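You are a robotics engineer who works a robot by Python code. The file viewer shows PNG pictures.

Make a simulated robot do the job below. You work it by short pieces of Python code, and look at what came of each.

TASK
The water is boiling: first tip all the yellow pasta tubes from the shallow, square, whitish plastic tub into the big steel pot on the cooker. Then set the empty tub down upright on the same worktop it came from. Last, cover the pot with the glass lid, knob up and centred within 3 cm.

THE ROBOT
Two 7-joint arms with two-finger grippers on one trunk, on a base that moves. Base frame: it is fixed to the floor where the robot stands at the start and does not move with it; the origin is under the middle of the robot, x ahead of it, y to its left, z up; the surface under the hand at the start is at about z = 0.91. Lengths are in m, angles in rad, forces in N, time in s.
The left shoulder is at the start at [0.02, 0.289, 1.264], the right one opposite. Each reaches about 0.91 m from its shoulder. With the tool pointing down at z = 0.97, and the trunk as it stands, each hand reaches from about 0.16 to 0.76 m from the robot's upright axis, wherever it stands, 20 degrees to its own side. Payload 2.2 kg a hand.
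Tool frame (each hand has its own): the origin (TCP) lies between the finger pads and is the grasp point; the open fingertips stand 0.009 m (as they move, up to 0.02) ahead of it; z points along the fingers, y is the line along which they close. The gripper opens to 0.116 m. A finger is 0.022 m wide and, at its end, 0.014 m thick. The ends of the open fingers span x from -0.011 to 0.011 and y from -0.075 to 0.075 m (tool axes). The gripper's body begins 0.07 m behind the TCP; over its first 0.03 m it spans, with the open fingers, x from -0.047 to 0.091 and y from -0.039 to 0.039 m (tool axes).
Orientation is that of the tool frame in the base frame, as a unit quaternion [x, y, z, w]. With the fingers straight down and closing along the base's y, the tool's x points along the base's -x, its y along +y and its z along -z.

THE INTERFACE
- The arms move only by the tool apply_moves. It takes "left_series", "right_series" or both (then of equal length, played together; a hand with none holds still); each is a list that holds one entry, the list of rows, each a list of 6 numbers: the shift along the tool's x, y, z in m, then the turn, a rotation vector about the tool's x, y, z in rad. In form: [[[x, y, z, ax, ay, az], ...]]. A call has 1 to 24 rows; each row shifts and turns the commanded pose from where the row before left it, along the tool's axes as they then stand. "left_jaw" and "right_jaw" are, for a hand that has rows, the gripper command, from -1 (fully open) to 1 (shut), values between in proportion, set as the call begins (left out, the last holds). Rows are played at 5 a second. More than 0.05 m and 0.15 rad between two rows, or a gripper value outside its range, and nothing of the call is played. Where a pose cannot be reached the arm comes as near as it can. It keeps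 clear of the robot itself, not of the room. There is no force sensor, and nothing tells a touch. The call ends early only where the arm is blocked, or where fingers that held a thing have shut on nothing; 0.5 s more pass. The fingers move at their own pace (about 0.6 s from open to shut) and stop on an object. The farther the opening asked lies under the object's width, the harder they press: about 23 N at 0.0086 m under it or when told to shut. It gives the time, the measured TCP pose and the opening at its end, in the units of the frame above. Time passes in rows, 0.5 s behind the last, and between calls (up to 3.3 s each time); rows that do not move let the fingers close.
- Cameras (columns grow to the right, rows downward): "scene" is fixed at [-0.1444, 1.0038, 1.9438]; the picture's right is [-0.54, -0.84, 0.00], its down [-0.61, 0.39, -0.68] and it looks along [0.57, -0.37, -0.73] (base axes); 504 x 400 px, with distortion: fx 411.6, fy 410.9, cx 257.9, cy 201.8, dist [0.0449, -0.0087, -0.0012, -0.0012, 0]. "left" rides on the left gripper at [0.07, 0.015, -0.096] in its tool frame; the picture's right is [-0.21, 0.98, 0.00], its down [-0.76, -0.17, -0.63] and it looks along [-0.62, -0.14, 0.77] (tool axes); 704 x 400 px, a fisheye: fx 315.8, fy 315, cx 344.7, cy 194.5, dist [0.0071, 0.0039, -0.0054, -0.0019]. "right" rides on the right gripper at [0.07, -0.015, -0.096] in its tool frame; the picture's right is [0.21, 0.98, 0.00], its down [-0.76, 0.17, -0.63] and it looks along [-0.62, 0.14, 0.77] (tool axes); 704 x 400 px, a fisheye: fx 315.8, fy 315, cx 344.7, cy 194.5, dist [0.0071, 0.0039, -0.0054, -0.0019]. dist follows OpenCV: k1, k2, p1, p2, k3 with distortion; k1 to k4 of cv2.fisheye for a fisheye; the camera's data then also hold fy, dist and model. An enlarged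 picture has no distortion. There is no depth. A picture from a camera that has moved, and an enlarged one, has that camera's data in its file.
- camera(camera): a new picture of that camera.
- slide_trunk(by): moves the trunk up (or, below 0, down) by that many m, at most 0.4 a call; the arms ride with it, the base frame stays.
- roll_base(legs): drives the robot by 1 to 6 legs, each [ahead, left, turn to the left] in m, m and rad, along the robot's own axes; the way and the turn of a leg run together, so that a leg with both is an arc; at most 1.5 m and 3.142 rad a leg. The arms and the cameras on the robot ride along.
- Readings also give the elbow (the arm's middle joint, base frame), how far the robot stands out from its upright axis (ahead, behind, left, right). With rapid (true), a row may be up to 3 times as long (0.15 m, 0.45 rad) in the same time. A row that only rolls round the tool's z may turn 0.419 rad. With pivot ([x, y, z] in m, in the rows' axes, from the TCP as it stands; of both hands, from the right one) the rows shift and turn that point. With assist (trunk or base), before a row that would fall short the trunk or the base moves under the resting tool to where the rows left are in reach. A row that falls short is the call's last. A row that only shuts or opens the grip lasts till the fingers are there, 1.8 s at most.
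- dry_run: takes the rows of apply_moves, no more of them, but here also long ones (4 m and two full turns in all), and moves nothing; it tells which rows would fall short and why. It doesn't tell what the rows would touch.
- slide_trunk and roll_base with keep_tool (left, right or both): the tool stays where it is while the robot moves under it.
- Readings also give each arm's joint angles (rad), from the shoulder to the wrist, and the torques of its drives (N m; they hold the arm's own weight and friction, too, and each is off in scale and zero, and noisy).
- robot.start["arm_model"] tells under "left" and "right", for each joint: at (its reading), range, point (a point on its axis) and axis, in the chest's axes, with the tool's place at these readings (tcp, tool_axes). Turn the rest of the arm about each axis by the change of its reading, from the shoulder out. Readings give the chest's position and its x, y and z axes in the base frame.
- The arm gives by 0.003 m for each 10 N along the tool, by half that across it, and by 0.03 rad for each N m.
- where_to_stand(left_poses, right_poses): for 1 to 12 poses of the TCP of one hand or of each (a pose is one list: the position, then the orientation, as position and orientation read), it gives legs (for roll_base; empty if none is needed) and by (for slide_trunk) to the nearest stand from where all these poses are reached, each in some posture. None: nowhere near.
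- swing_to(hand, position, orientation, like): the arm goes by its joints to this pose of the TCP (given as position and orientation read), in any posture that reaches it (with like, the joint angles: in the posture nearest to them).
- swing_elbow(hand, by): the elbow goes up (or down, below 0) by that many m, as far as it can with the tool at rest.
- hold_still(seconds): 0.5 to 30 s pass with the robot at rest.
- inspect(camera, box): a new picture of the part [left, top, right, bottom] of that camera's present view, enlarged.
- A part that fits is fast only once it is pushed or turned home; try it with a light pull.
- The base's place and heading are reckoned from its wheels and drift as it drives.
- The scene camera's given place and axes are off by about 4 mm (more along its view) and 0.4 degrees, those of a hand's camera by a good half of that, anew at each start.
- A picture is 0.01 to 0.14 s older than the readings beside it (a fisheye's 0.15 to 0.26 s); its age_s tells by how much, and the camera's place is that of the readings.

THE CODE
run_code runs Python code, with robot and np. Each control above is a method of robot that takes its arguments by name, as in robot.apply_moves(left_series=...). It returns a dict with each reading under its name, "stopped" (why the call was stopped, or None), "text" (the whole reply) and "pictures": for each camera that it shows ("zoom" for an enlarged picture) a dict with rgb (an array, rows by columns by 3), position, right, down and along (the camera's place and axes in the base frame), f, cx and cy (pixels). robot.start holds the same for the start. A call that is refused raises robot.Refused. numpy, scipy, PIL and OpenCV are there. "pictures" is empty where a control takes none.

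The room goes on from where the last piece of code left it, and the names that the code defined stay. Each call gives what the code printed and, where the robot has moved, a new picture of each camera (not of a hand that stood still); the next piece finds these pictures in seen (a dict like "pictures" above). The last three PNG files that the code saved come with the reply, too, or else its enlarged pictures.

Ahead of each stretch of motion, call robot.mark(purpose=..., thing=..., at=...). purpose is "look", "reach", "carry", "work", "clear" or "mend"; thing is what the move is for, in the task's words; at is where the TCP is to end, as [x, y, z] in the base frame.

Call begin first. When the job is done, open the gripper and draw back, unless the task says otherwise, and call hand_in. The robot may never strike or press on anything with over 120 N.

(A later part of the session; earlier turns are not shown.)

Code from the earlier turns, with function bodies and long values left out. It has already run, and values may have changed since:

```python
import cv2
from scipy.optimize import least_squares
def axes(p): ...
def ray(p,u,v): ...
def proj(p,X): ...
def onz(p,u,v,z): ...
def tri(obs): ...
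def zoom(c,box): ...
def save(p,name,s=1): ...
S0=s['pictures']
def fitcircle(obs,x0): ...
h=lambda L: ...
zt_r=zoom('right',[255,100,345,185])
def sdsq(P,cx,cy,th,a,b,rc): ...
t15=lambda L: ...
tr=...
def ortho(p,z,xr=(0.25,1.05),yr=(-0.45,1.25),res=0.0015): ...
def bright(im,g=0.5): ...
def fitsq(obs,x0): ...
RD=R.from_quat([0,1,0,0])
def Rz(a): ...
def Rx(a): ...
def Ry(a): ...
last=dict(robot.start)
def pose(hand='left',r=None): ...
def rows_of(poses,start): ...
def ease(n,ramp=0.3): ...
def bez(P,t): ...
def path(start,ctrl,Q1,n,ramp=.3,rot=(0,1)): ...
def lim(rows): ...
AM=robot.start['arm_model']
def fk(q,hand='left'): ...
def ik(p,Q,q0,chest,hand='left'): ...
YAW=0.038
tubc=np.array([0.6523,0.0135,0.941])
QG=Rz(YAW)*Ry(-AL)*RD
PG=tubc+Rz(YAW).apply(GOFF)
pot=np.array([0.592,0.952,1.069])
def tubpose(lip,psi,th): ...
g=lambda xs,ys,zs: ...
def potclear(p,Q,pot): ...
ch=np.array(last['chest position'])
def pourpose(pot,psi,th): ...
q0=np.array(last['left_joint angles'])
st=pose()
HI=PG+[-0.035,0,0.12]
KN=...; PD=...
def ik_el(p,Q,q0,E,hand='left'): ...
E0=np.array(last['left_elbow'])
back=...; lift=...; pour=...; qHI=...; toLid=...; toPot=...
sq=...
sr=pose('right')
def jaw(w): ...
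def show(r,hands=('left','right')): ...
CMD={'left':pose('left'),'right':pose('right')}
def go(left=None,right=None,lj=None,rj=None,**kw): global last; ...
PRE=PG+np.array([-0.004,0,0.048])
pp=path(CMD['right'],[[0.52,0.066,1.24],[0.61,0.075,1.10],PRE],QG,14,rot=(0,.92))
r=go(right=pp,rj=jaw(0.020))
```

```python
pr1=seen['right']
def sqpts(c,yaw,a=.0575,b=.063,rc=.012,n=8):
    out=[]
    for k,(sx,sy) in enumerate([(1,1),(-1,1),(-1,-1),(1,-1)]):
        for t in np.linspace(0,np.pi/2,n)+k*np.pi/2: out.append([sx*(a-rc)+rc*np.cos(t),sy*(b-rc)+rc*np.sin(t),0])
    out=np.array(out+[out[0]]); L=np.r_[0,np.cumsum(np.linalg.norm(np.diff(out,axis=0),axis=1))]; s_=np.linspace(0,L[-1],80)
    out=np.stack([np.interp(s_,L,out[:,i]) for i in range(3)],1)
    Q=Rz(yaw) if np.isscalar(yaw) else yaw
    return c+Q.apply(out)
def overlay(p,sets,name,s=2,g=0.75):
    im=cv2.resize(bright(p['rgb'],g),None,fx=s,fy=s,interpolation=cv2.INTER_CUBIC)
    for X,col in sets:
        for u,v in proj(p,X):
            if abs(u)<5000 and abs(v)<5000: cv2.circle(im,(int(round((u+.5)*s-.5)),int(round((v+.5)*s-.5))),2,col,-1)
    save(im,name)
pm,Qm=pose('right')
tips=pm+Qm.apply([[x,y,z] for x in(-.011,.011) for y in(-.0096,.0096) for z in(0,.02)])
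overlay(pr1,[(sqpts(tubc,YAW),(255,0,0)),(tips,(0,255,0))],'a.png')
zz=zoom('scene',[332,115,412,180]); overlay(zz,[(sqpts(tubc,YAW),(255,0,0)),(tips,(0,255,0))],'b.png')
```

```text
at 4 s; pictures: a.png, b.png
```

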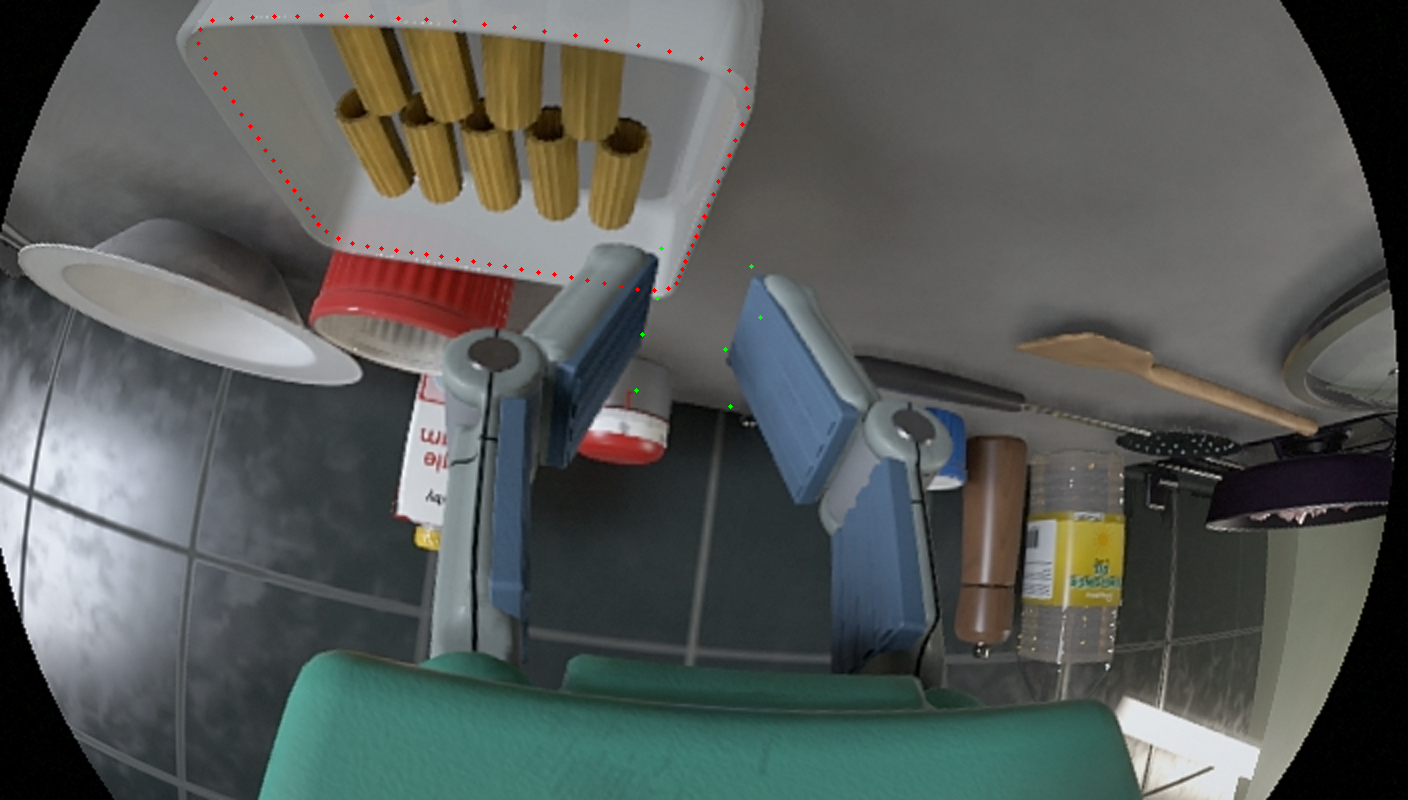

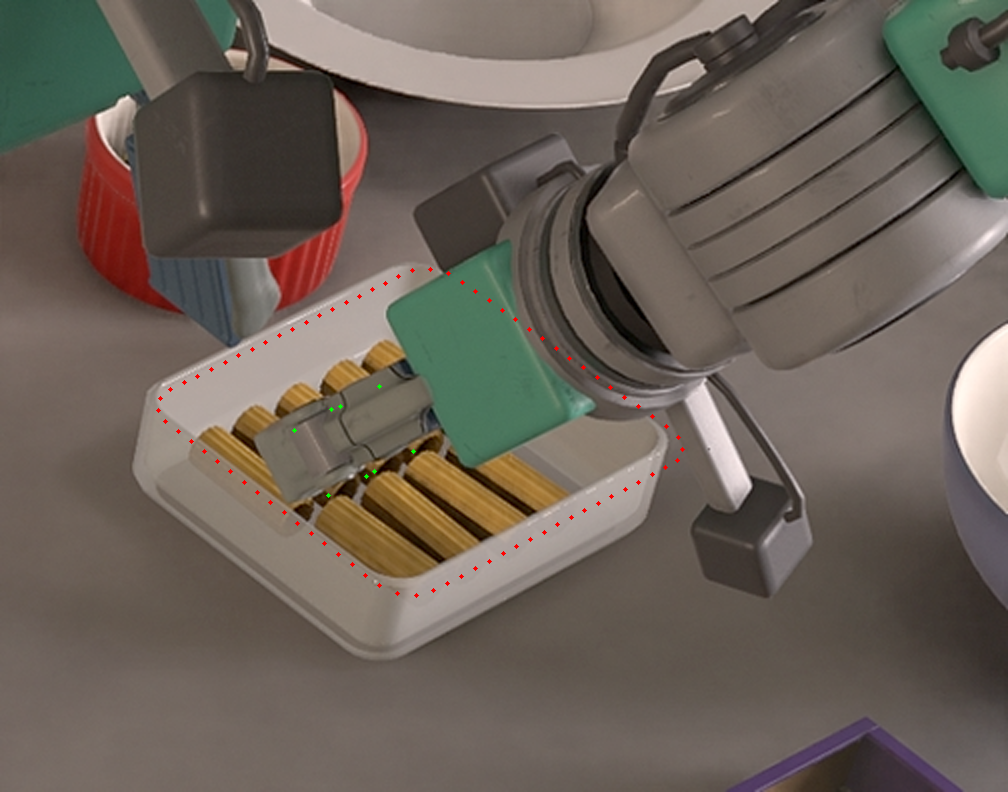

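```python
t1=h([(178,42),(215,100),(270,180),(315,238),(340,251),(440,264),(560,283),(668,297),(684,283),(715,210),(753,105),(745,72),(690,55),(560,33),(420,20),(280,17),(205,19)])
print(fitsq([(pr1,t1),(zt_r,tr)],[.652,0.013,.941,0.03,.057,.063,.012]))
def toolray(p,u,v,ax,val):
    o=Qm.inv().apply(p['position']+[-.004,0.002,0]-pm); d=Qm.inv().apply(ray(p,u,v)); return o+d*(val-o[ax])/d[ax]
for u,v in h([(415,212),(555,135),(445,272),(585,170)]): print([toolray(zz,u,v,1,y).round(3) for y in(0.02,0,-.03,-.06)])
for u,v in h([(388,310),(470,465),(508,243),(590,410),(695,520),(770,597),(812,555),(700,570),(745,20)]): print([toolray(zz,u,v,1,y).round(3) for y in(0.035,0)])
zz2=zoom('left',[90,40,260,240]); save(zz2,'a.png',1.4)
zz3=zoom('scene',[285,20,395,170]); save(bright(zz3['rgb'],.7),'b.png',2)
```

```text
(array([0.6486, 0.0131, 0.9457, 0.0429, 0.0576, 0.0629, 0.0114]), np.float64(0.0022071250628124765))
[array([-0.045,  0.02 , -0.085]), array([-0.046,  0.   , -0.061]), array([-0.048, -0.03 , -0.025]), array([-0.05 , -0.06 ,  0.011])]
[array([-0.043,  0.02 , -0.148]), array([-0.044,  0.   , -0.126]), array([-0.046, -0.03 , -0.092]), array([-0.048, -0.06 , -0.058])]
[array([-0.026,  0.02 , -0.084]), array([-0.027,  0.   , -0.06 ]), array([-0.028, -0.03 , -0.025]), array([-0.029, -0.06 ,  0.011])]
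[array([-0.031,  0.02 , -0.152]), array([-0.032,  0.   , -0.13 ]), array([-0.034, -0.03 , -0.096]), array([-0.035, -0.06 , -0.063])]
[array([-0.024,  0.035, -0.074]), array([-0.025,  0.   , -0.031])]
[array([ 0.025,  0.035, -0.074]), array([ 0.026,  0.   , -0.031])]
[array([-0.024,  0.035, -0.13 ]), array([-0.025, -0.   , -0.089])]
[array([ 0.027,  0.035, -0.128]), array([ 0.027,  0.   , -0.087])]
[array([ 0.065,  0.035, -0.145]), array([ 0.067,  0.   , -0.105])]
[array([ 0.092,  0.035, -0.157]), array([ 0.095,  0.   , -0.117])]
[array([ 0.086,  0.035, -0.178]), array([ 0.089,  0.   , -0.139])]
[array([ 0.078,  0.035, -0.137]), array([ 0.08 ,  0.   , -0.097])]
[array([-0.043,  0.035, -0.244]), array([-0.045,  0.   , -0.207])]
at 4 s; pictures: a.png, b.png
```

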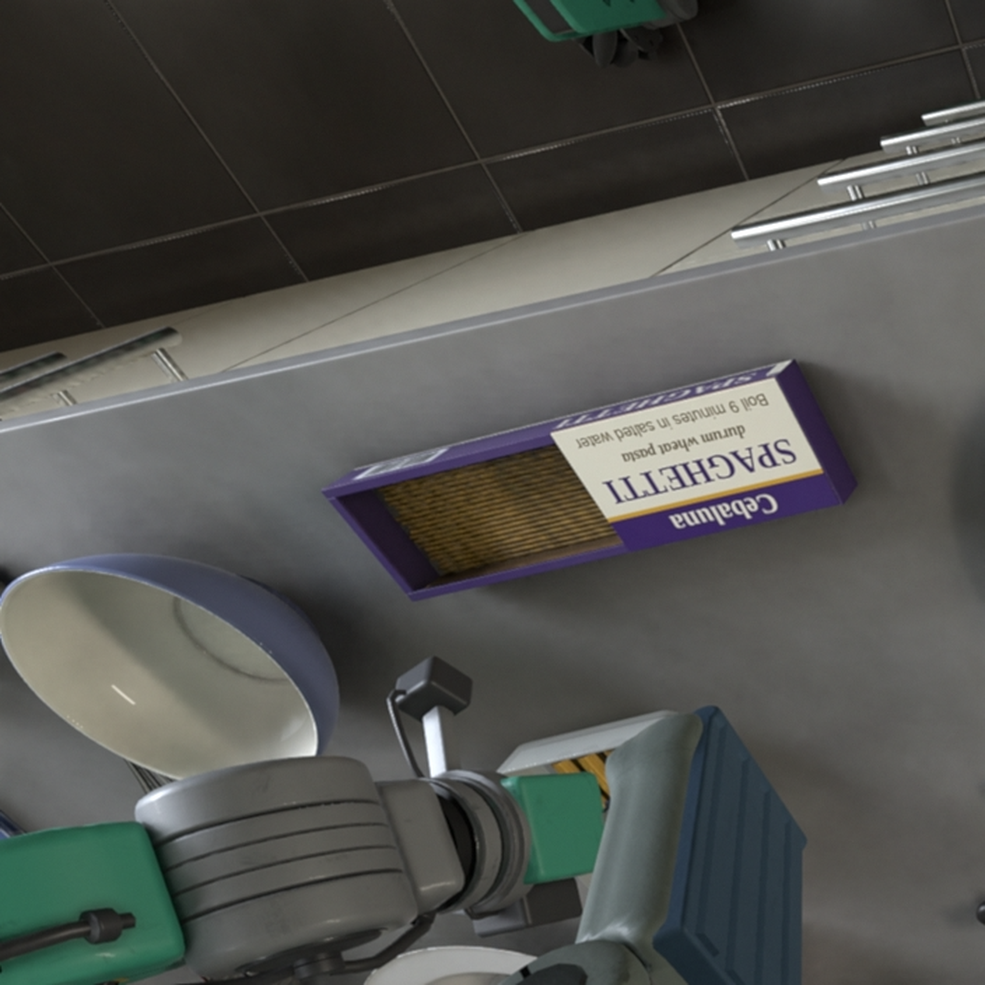

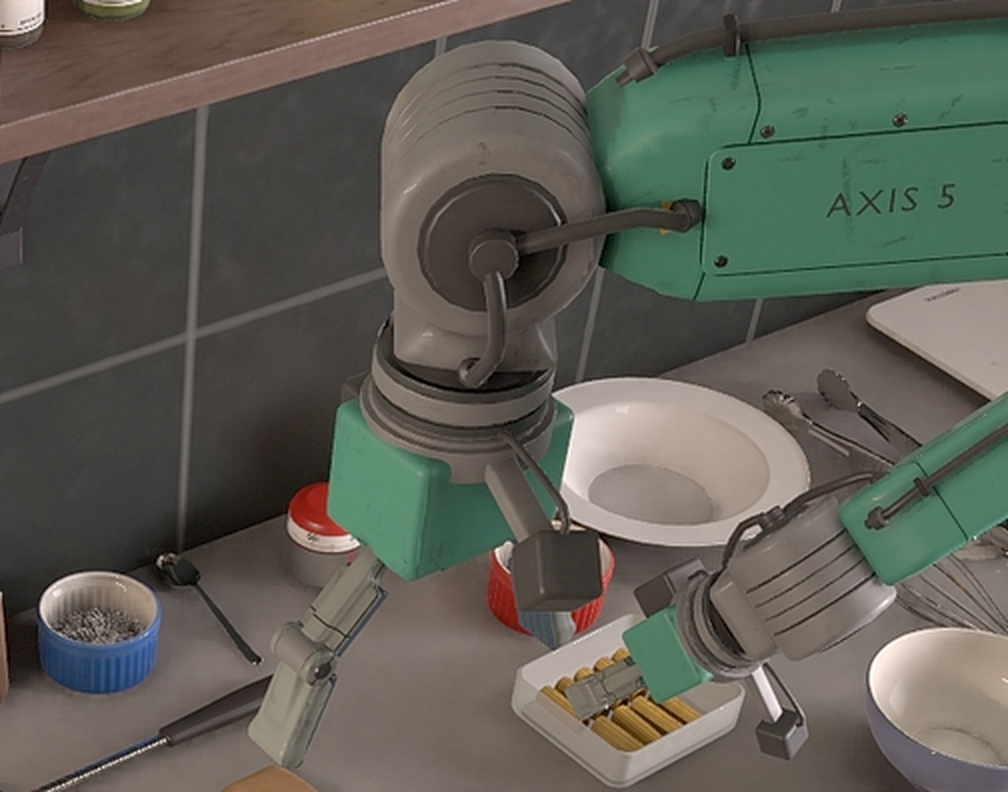

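```python
PG=np.array([0.625,0.0752,0.9425])
r=go(right=path(CMD['right'],[PG],QG,4,ramp=.4))
r=go(right=[CMD['right']],rj=1)
```

```text
right (4, np.float64(0.0158), np.float64(0.0))
t 5.1 stopped None base [0.0012, -0.0028, -0.001] chest [0.0047, 0.0032, 1.2629]
right [0.6234, 0.0756, 0.9428] [-0.018, 0.949, 0.005, 0.315] w 0.0191 q [1.772, -0.264, 0.759, 1.206, -1.833, -0.791, 1.728] tq [19.33, 1.97, 5.03, -3.46, -0.66, 0.04, -0.21] el [0.363, -0.1704, 1.3134]
 err [-0.0016  0.0004  0.0003] [-0.002   0.0048 -0.0007]
right (1, np.float64(0.0), np.float64(0.0))
t 5.9 stopped None base [0.0012, -0.0028, -0.001] chest [0.0048, 0.0032, 1.2629]
right [0.6242, 0.0741, 0.9427] [-0.018, 0.949, 0.004, 0.315] w 0.0022 q [1.772, -0.264, 0.759, 1.204, -1.829, -0.791, 1.724] tq [19.12, 2.19, 5.13, -3.14, -0.74, 0.04, -0.11] el [0.363, -0.1704, 1.3134]
 err [-0.0008 -0.0011  0.0002] [-0.0039  0.0047 -0.0013]
at 6 s; pictures: scene, right
```

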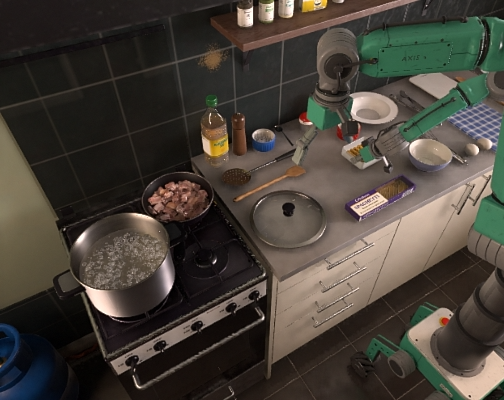

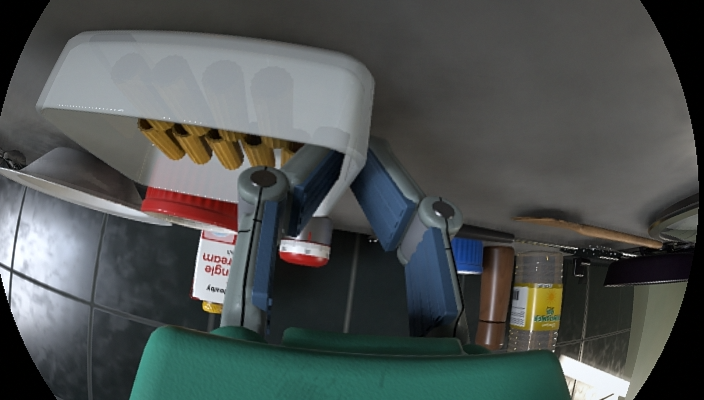

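```python
pr2=seen['right']; GRASP=pose('right')
tubc=np.array([0.650,0.0125,0.944])
overlay(pr2,[(sqpts(tubc,0.04),(255,0,0)),(sqpts(tubc-[0,0,.033],0.04),(0,0,255))],'a.png')
GOFF=Rz(-YAW).apply(GRASP[0]-tubc); print(GOFF)
def pourpose(pot,psi,th):
    d=np.degrees(th)
    from scipy.interpolate import PchipInterpolator as PI
    off=PI([0,45,90,135],[-0.04,0.005,0.028,0.02])(d); hz=PI([0,45,90,105,135],[0.085,0.05,0.022,0.024,0.065])(d)
    return tubpose(pot+Rz(psi).apply([-0.005,off,hz]),psi,th)
for psi,B in [(.7,.72),(.7,.76),(.6,.8),(.85,.72)]:
    potr=pot-[0,B,0]; P0=pourpose(potr,psi,0)
    lift=path(CMD['right'],[PG+[-0.01,0,.16],P0[0]],P0[1],12,rot=(.15,1))
    pour=[pourpose(potr,psi,t) for t in np.radians([25,50,75,95,115,135,100,50,0])]
    print(psi,B,lim(rows_of(lift,CMD['right'])),robot.dry_run(right_series=[rows_of(lift+pour,CMD['right'])])['text'])
    q=np.array(last['right_joint angles'])
    for i,(p_,Q_) in enumerate(lift+pour):
        q,e=ik(p_,Q_,q,ch,'right')
        if i in(11,14,17): print('  ',p_,q.round(2),round(e,4),(fk(q,'right')[2][3]+ch).round(2),potclear(p_,Q_,potr))
```

```text
[-0.0234  0.0625 -0.0013]
0.7 0.72 (12, np.float64(0.0361), np.float64(0.0827)) every row is in reach
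   [0.5151 0.2791 1.1527] [ 1.95 -0.4   1.25  1.08 -1.53 -0.88  0.89] 0.0003 [ 0.32 -0.12  1.37] (np.float64(0.094), np.float64(1.153))
   [0.5329 0.2581 1.2169] [ 1.36 -0.07  1.89  1.13 -1.05 -0.63  0.55] 0.0004 [ 0.37 -0.23  1.2 ] (np.float64(0.108), np.float64(1.176))
   [0.614  0.1618 1.2237] [ 0.92 -0.2   2.51  0.89 -0.54 -0.85  0.24] 0.0002 [ 0.32 -0.2   1.07] (np.float64(0.032), np.float64(1.02))
0.7 0.76 (12, np.float64(0.0332), np.float64(0.0827)) every row is in reach
   [0.5151 0.2391 1.1527] [ 2.02 -0.3   1.18  1.26 -1.51 -0.81  0.96] 0.0 [ 0.33 -0.16  1.4 ] (np.float64(0.094), np.float64(1.153))
   [0.5329 0.2181 1.2169] [ 1.38  0.05  1.85  1.26 -0.99 -0.6   0.56] 0.0005 [ 0.38 -0.28  1.2 ] (np.float64(0.108), np.float64(1.176))
   [0.614  0.1218 1.2237] [ 0.9  -0.09  2.46  1.01 -0.48 -0.83  0.27] 0.0002 [ 0.32 -0.24  1.06] (np.float64(0.032), np.float64(1.02))
0.6 0.8 (12, np.float64(0.0308), np.float64(0.0702)) every row is in reach
   [0.5202 0.2065 1.1527] [ 2.07 -0.25  1.15  1.36 -1.55 -0.81  1.11] 0.0 [ 0.33 -0.17  1.42] (np.float64(0.094), np.float64(1.153))
   [0.5358 0.1838 1.2169] [ 1.41  0.17  1.78  1.42 -1.09 -0.47  0.74] 0.0007 [ 0.38 -0.32  1.21] (np.float64(0.108), np.float64(1.176))
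   [0.6068 0.0799 1.2237] [ 0.79 -0.    2.51  1.24 -0.56 -0.7   0.32] 0.0002 [ 0.3  -0.27  1.03] (np.float64(0.032), np.float64(1.02))
0.85 0.72 (12, np.float64(0.0354), np.float64(0.1014)) every row is in reach
   [0.509  0.2671 1.1527] [ 1.96 -0.33  1.24  1.17 -1.46 -0.79  0.73] 0.0001 [ 0.33 -0.14  1.38] (np.float64(0.094), np.float64(1.153))
   [0.5296 0.2489 1.2169] [ 1.38 -0.1   1.91  1.   -0.85 -0.82  0.32] 0.0004 [ 0.37 -0.22  1.21] (np.float64(0.108), np.float64(1.176))
   [0.6242 0.1659 1.2237] [ 1.1  -0.25  2.4   0.54 -0.35 -1.12  0.22] 0.0005 [ 0.34 -0.18  1.13] (np.float64(0.032), np.float64(1.02))
at 6 s; pictures: scene, a.png
```

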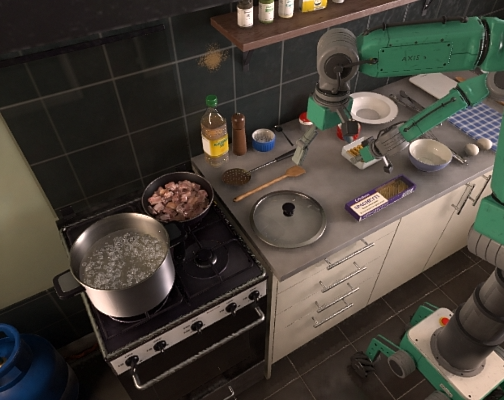

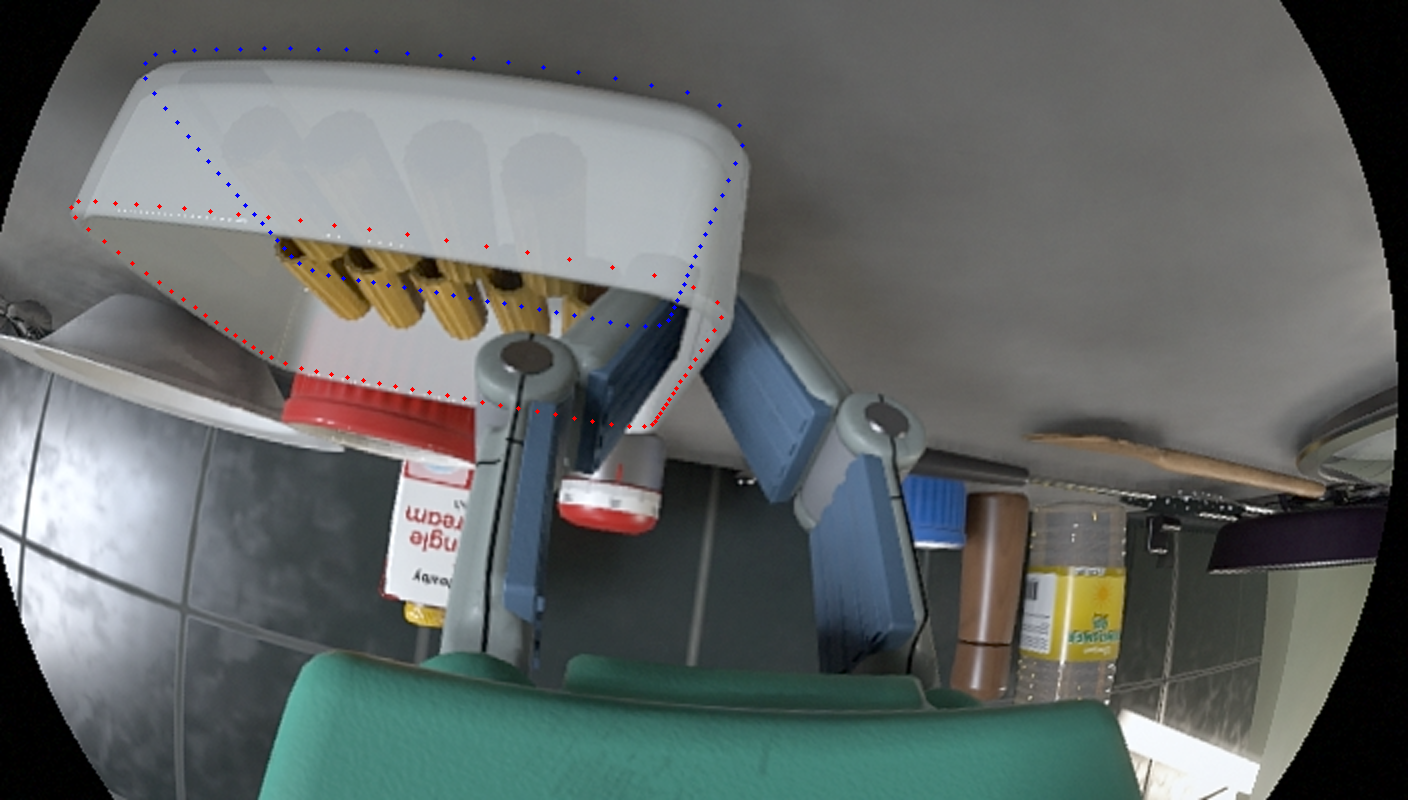

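```python
psi,B=.7,.77
GOFF=np.array([-0.0234,0.062,-0.003])
potr=pot-[0,B,0]; P0=pourpose(potr,psi,0); P0=(P0[0]+[0,0,.008],P0[1])
lift=path(CMD['right'],[PG+[-0.005,0,.17],P0[0]],P0[1],13,ramp=.4,rot=(.15,1))
robot.mark(purpose='carry',thing='plastic tub with the pasta',at=[float(x) for x in P0[0]+[0,B,0]])
r=go(right=lift)
```

```text
right (13, np.float64(0.0338), np.float64(0.0842))
t 8.0 stopped stopped in row 8 (right hand): the held thing left the tool; the commanded pose is now the measured one base [0.0011, -0.0028, -0.001] chest [0.0045, 0.0034, 1.2636]
right [0.5813, 0.1281, 1.1019] [-0.175, 0.932, 0.056, 0.311] w 0.0001 q [2.049, -0.162, 0.991, 1.408, -1.646, -0.784, 1.339] tq [17.47, 4.75, 6.62, -3.87, -0.59, 0.11, -0.22] el [0.343, -0.2032, 1.4133]
 err [ 0.0658 -0.1006 -0.0571] [-0.0051 -0.0002 -0.3303]
at 8 s; pictures: scene, right
```

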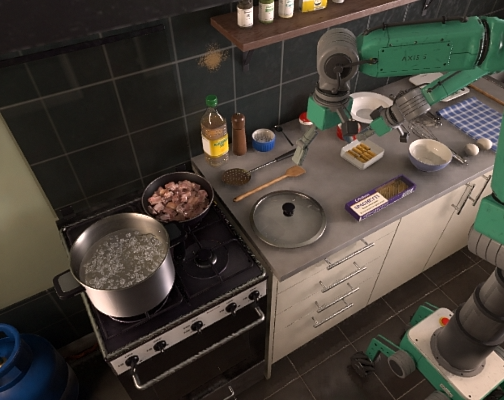

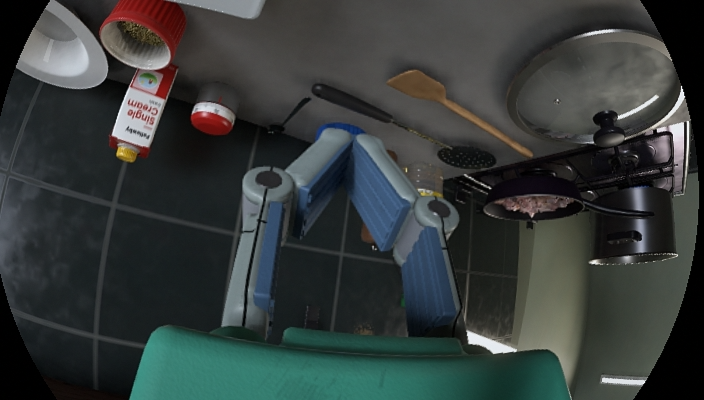

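```python
CMD['right']=pose('right'); print(last['text'])
pr3=seen['right']
zt_s2=zoom('scene',[328,118,402,177]); save(bright(zt_s2['rgb'],.8),'a.png',2)
zf=zoom('right',[230,110,470,345]); save(bright(zf['rgb'],.8),'b.png',1.5)
zt_l2=zoom('left',[95,130,225,260]); save(zt_l2,'c.png',1.5)
```

```text
time: 8.0
left_position: [0.3545, 0.5187, 1.3806]
left_orientation: [0.001, 1.0, 0.0, -0.001]
left_width: 0.1143
left_joint angles: [2.889, -0.154, -0.878, 1.676, 0.295, -1.424, -0.894]
left_joint torques: [11.03, -5.14, -3.81, -8.32, 0.01, 0.0, -0.06]
left_elbow: [0.1272, 0.2584, 1.612]
right_position: [0.5813, 0.1281, 1.1019]
right_orientation: [-0.175, 0.932, 0.056, 0.311]
right_width: 0.0001
right_joint angles: [2.049, -0.162, 0.991, 1.408, -1.646, -0.784, 1.339]
right_joint torques: [17.47, 4.75, 6.62, -3.87, -0.59, 0.11, -0.22]
right_elbow: [0.343, -0.2032, 1.4133]
right joints allow a turn about the tool's z of: [1.745, -4.189]
trunk travel left (down, up): [-0.408, 0.082]
robot x, y, heading: [0.0011, -0.0028, -0.001]
stands out: [0.604, 0.274, 0.592, 0.352]
chest position: [0.0045, 0.0034, 1.2636]
chest axes: [[1.0, 0.0, -0.0039], [0.0, 1.0, -0.0024], [0.0039, 0.0024, 1.0]]
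stopped in row 8 (right hand): the held thing left the tool; the commanded pose is now the measured one
at 8 s; pictures: a.png, b.png, c.png
```

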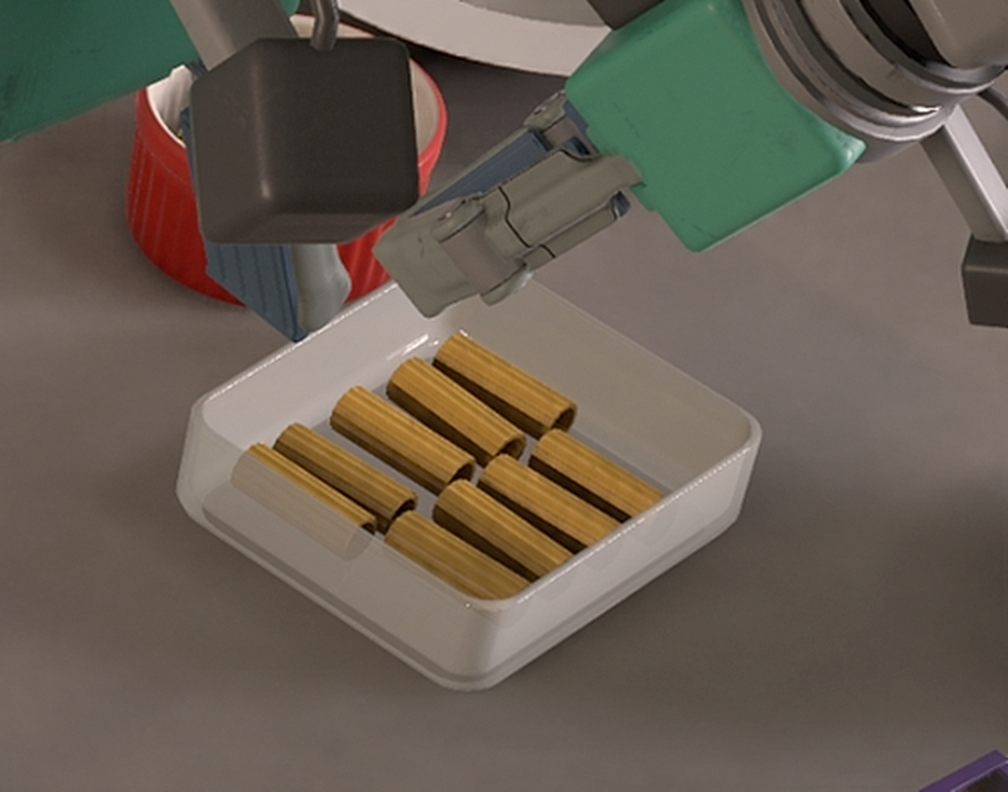

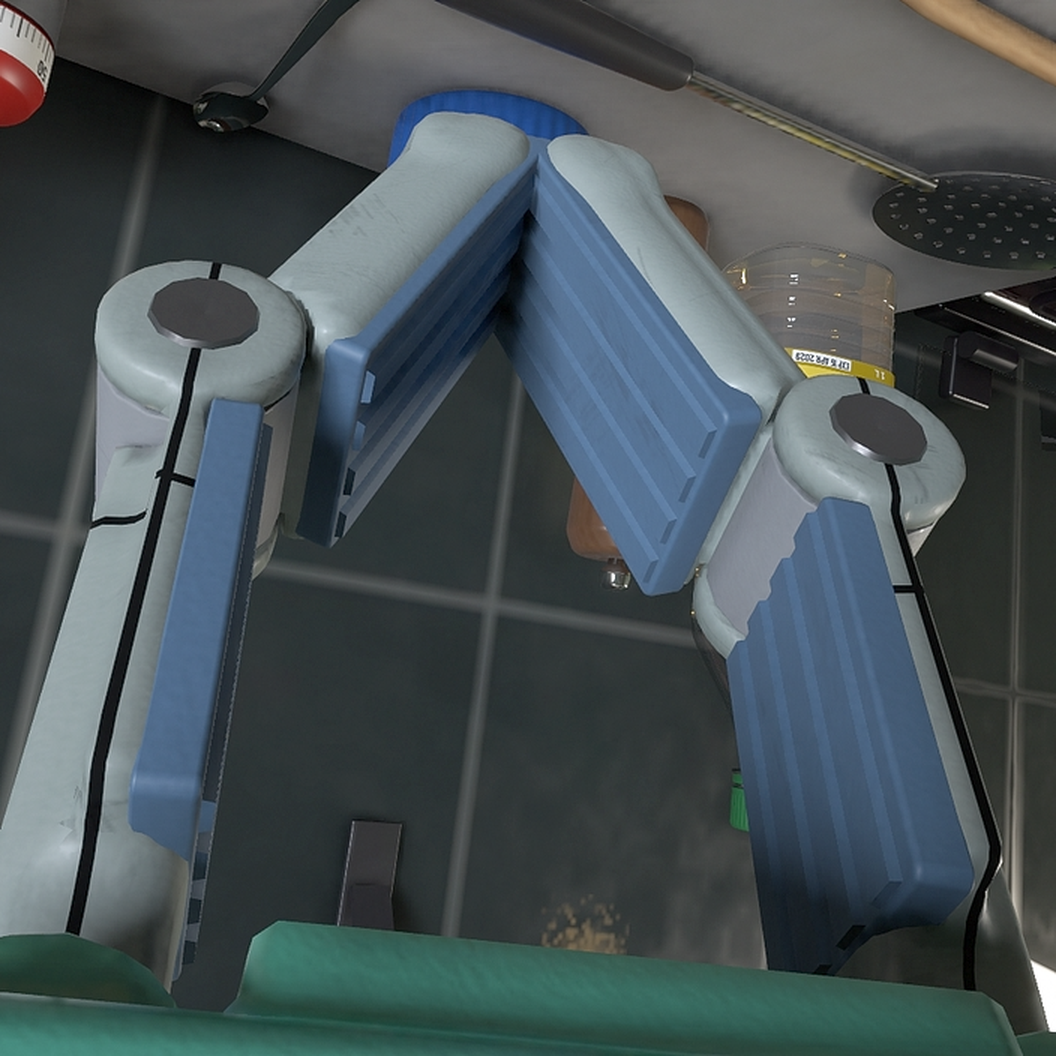

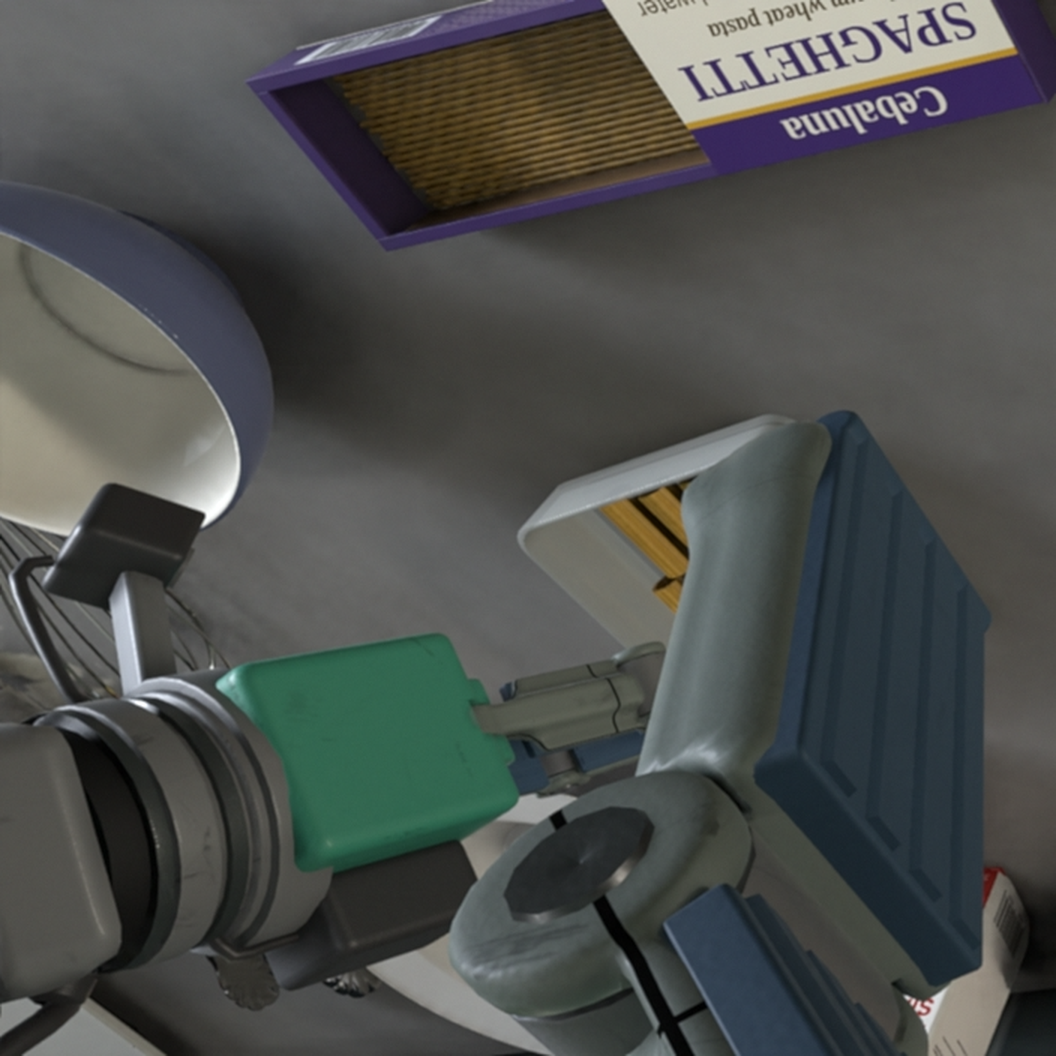

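```python
def tray(p,ps_,u,v,x):
    o=ps_[1].inv().apply(p['position']-ps_[0]); d=ps_[1].inv().apply(ray(p,u,v)); return (o+d*(x-o[0])/d[0]).round(4)
PS=pose('right')
print('shut')
for n,(u,v),x in [('tip',(540,143),.011),('padbase L',(368,352),.011),('padbase R',(728,425),.011),('padbase L far',(332,546),-.011),('padbase R far',(645,595),-.011),('tip far',(497,325),-.011),('knuckle L',(203,312),.014),('knuckle R',(878,428),.014),('prox L top',(264,408),.009),('prox R top',(822,502),.009),('prox L bot',(198,785),.009),('prox R bot',(915,885),.009)]:
    print(n,tray(zf,PS,u/1.5,v/1.5,x))
print('0.019'); PS1=(pm,Qm)
for n,(u,v),x in [('tipL',(657,258),.011),('tipR',(754,278),.011),('padbase L',(573,370),.011),('padbase R',(842,408),.011),('knuckle L',(493,353),.014),('knuckle R',(913,424),.014)]:
    print(n,tray(pr1,PS1,u/2,v/2,x))
print('open'); PS0=pose('right',robot.start)
for n,(u,v),x in [('tipL',(374,234),.011),('tipR',(998,356),.011),('padbase L',(362,372),.011),('padbase R',(1024,452),.011),('knuckle L',(274,382),.014),('knuckle R',(1077,508),.014),('outer tip L',(308,245),.008)]:
    print(n,tray(S0['right'],PS0,u/2,v/2,x))
ts2=h([(205,394),(300,337),(388,285),(570,292),(660,357),(750,414),(762,435),(748,458),(640,524),(510,605),(485,612),(455,604),(370,545),(280,482),(200,425),(192,408)])
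for z in (.938,):
    o=least_squares(lambda x:[sdsq(onz(zt_s2,u,v,z),x[0],x[1],x[2],.0579,.0634,.013) for u,v in ts2],[.655,.012,0.03]); print(z,o.x,np.abs(o.fun).max())
```

```text
shut
tip [ 0.011  -0.0004  0.0112]
padbase L [ 0.011  -0.0147 -0.0266]
padbase R [ 0.011   0.0135 -0.0281]
padbase L far [-0.011  -0.0146 -0.0264]
padbase R far [-0.011   0.0135 -0.0268]
tip far [-0.011  -0.0001  0.0093]
knuckle L [ 0.014  -0.0267 -0.0289]
knuckle R [ 0.014   0.0243 -0.0292]
prox L top [ 0.009  -0.0214 -0.0324]
prox R top [ 0.009   0.021  -0.0329]
prox L bot [ 0.009  -0.0205 -0.0624]
prox R bot [ 0.009   0.0199 -0.0634]
0.019
tipL [ 0.011  -0.0101  0.0152]
tipR [0.011  0.0099 0.0148]
padbase L [ 0.011  -0.0211 -0.0245]
padbase R [ 0.011   0.0215 -0.0226]
knuckle L [ 0.014  -0.0326 -0.0274]
knuckle R [ 0.014   0.0317 -0.0273]
open
tipL [ 0.011  -0.0674  0.0091]
tipR [0.011  0.0649 0.0075]
padbase L [ 0.011  -0.0518 -0.0311]
padbase R [ 0.011   0.0567 -0.0241]
knuckle L [ 0.014  -0.0614 -0.0396]
knuckle R [ 0.014   0.0591 -0.0398]
outer tip L [ 0.008  -0.0816  0.0065]
0.938 [0.6605 0.0143 0.0989] 0.001943105410968855
at 8 s; pictures: none, as the robot has not moved
```

```python
zfa=zoom('left',[135,165,265,335]); zfb=zoom('left',[450,100,590,290])
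save(bright(zfa['rgb'],.7),'a.png',1.5); save(bright(zfb['rgb'],.7),'b.png',1.5)
zfs=zoom('scene',[285,105,369,172]); save(bright(zfs['rgb'],.7),'c.png',2)
```

```text
at 8 s; pictures: a.png, b.png, c.png
```

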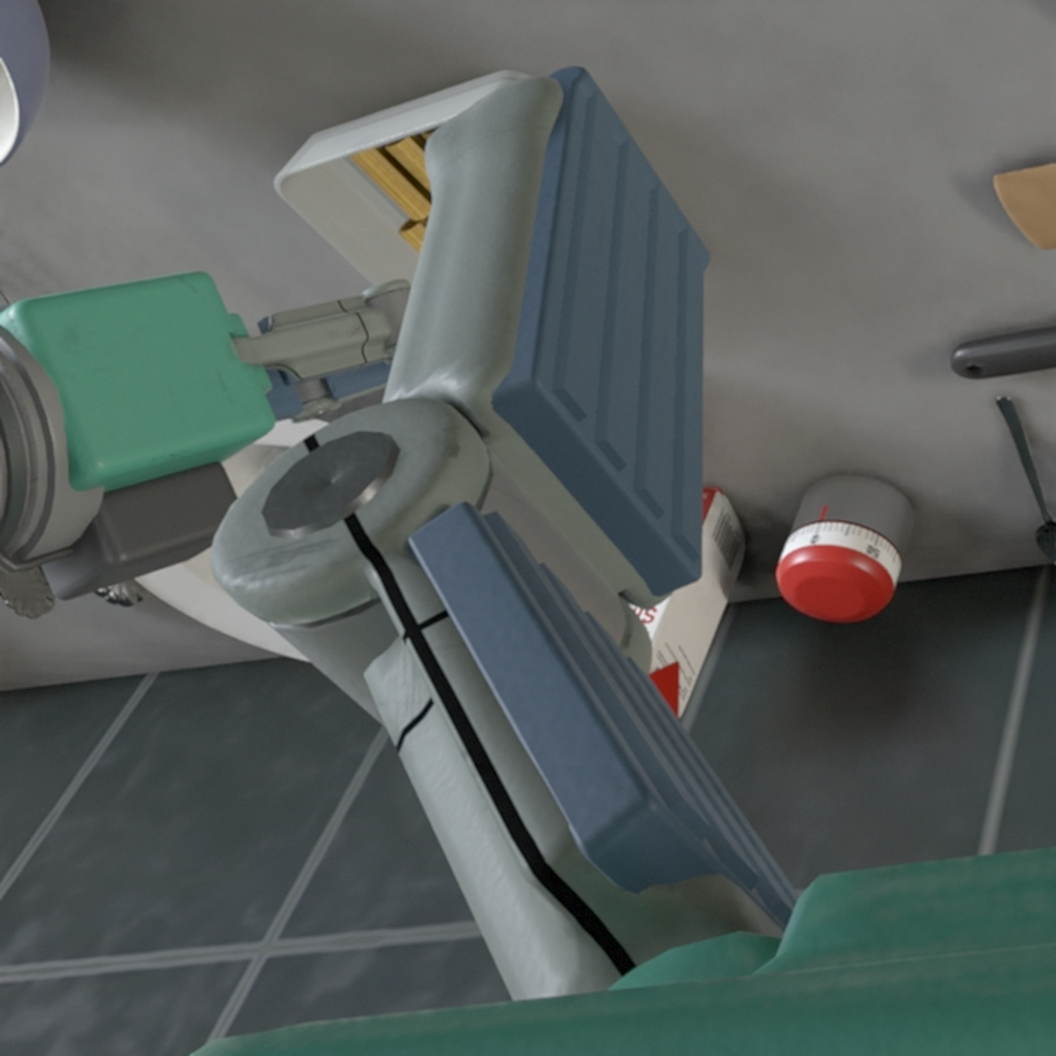

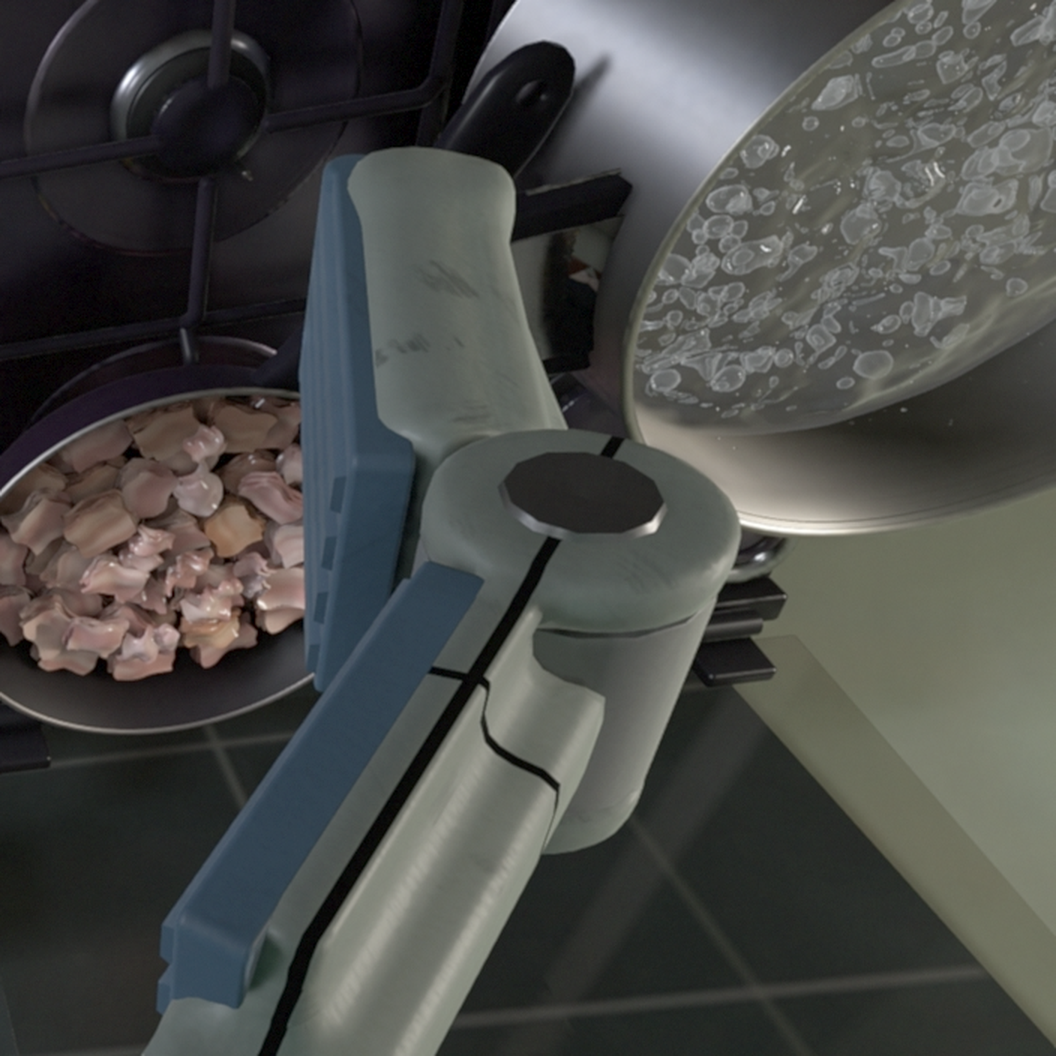

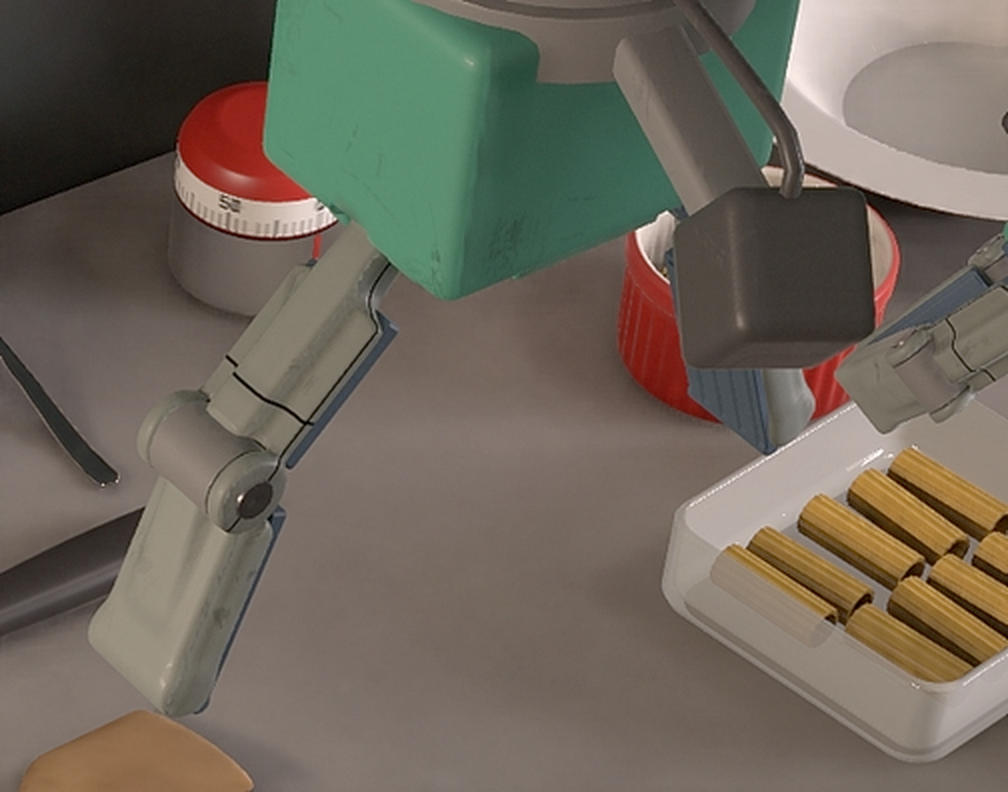

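```python
PL=pose('left')
for n,p,(u,v),x in [('A tip near',zfa,(583,70),.011),('A tip far',zfa,(709,258),-.011),('A base near',zfa,(535,378),.011),('A base far',zfa,(700,572),-.011),
  ('B tip near',zfb,(326,162),.011),('B tip far',zfb,(299,365),-.011),('B base near',zfb,(355,455),.011),('B base far',zfb,(306,665),-.011),('B outer',zfb,(514,185),.010),('A knuckle',zfa,(330,482),.015),('B knuckle',zfb,(582,492),.015)]:
    print(n,tray(p,PL,u/1.5,v/1.5,x))
for n,(u,v),x in [('A tip near',(767,453),.011),('A tip far',(692,395),-.011),('B tip near',(207,711),.011),('B base near',(286,514),.011),('B outer',(162,708),.011),('B knuckle',(256,500),.015)]:
    print(n,tray(zfs,PL,u/2,v/2,x), tray(zfs,(PL[0]+[.004,0,0],PL[1]),u/2,v/2,x))
```

```text
A tip near [ 0.011  -0.0675  0.0099]
A tip far [-0.011  -0.068   0.0106]
A base near [ 0.011  -0.0543 -0.0273]
A base far [-0.011  -0.0551 -0.026 ]
B tip near [0.011  0.0615 0.0119]
B tip far [-0.011   0.0622  0.0139]
B base near [ 0.011   0.0484 -0.026 ]
B base far [-0.011   0.0487 -0.0234]
B outer [0.01   0.0728 0.0044]
A knuckle [ 0.015  -0.0597 -0.0379]
B knuckle [ 0.015   0.0553 -0.0368]
A tip near [ 0.011  -0.065   0.0068] [ 0.011  -0.0695  0.0114]
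A tip far [-0.011  -0.066   0.0083] [-0.011  -0.0703  0.0127]
B tip near [0.011  0.0638 0.0085] [0.011  0.0604 0.0131]
B base near [ 0.011   0.0507 -0.0301] [ 0.011   0.0472 -0.0258]
B outer [0.011  0.0741 0.0028] [0.011  0.0707 0.0074]
B knuckle [ 0.015   0.0612 -0.0406] [ 0.015   0.0578 -0.0363]
at 8 s; pictures: none, as the robot has not moved
```

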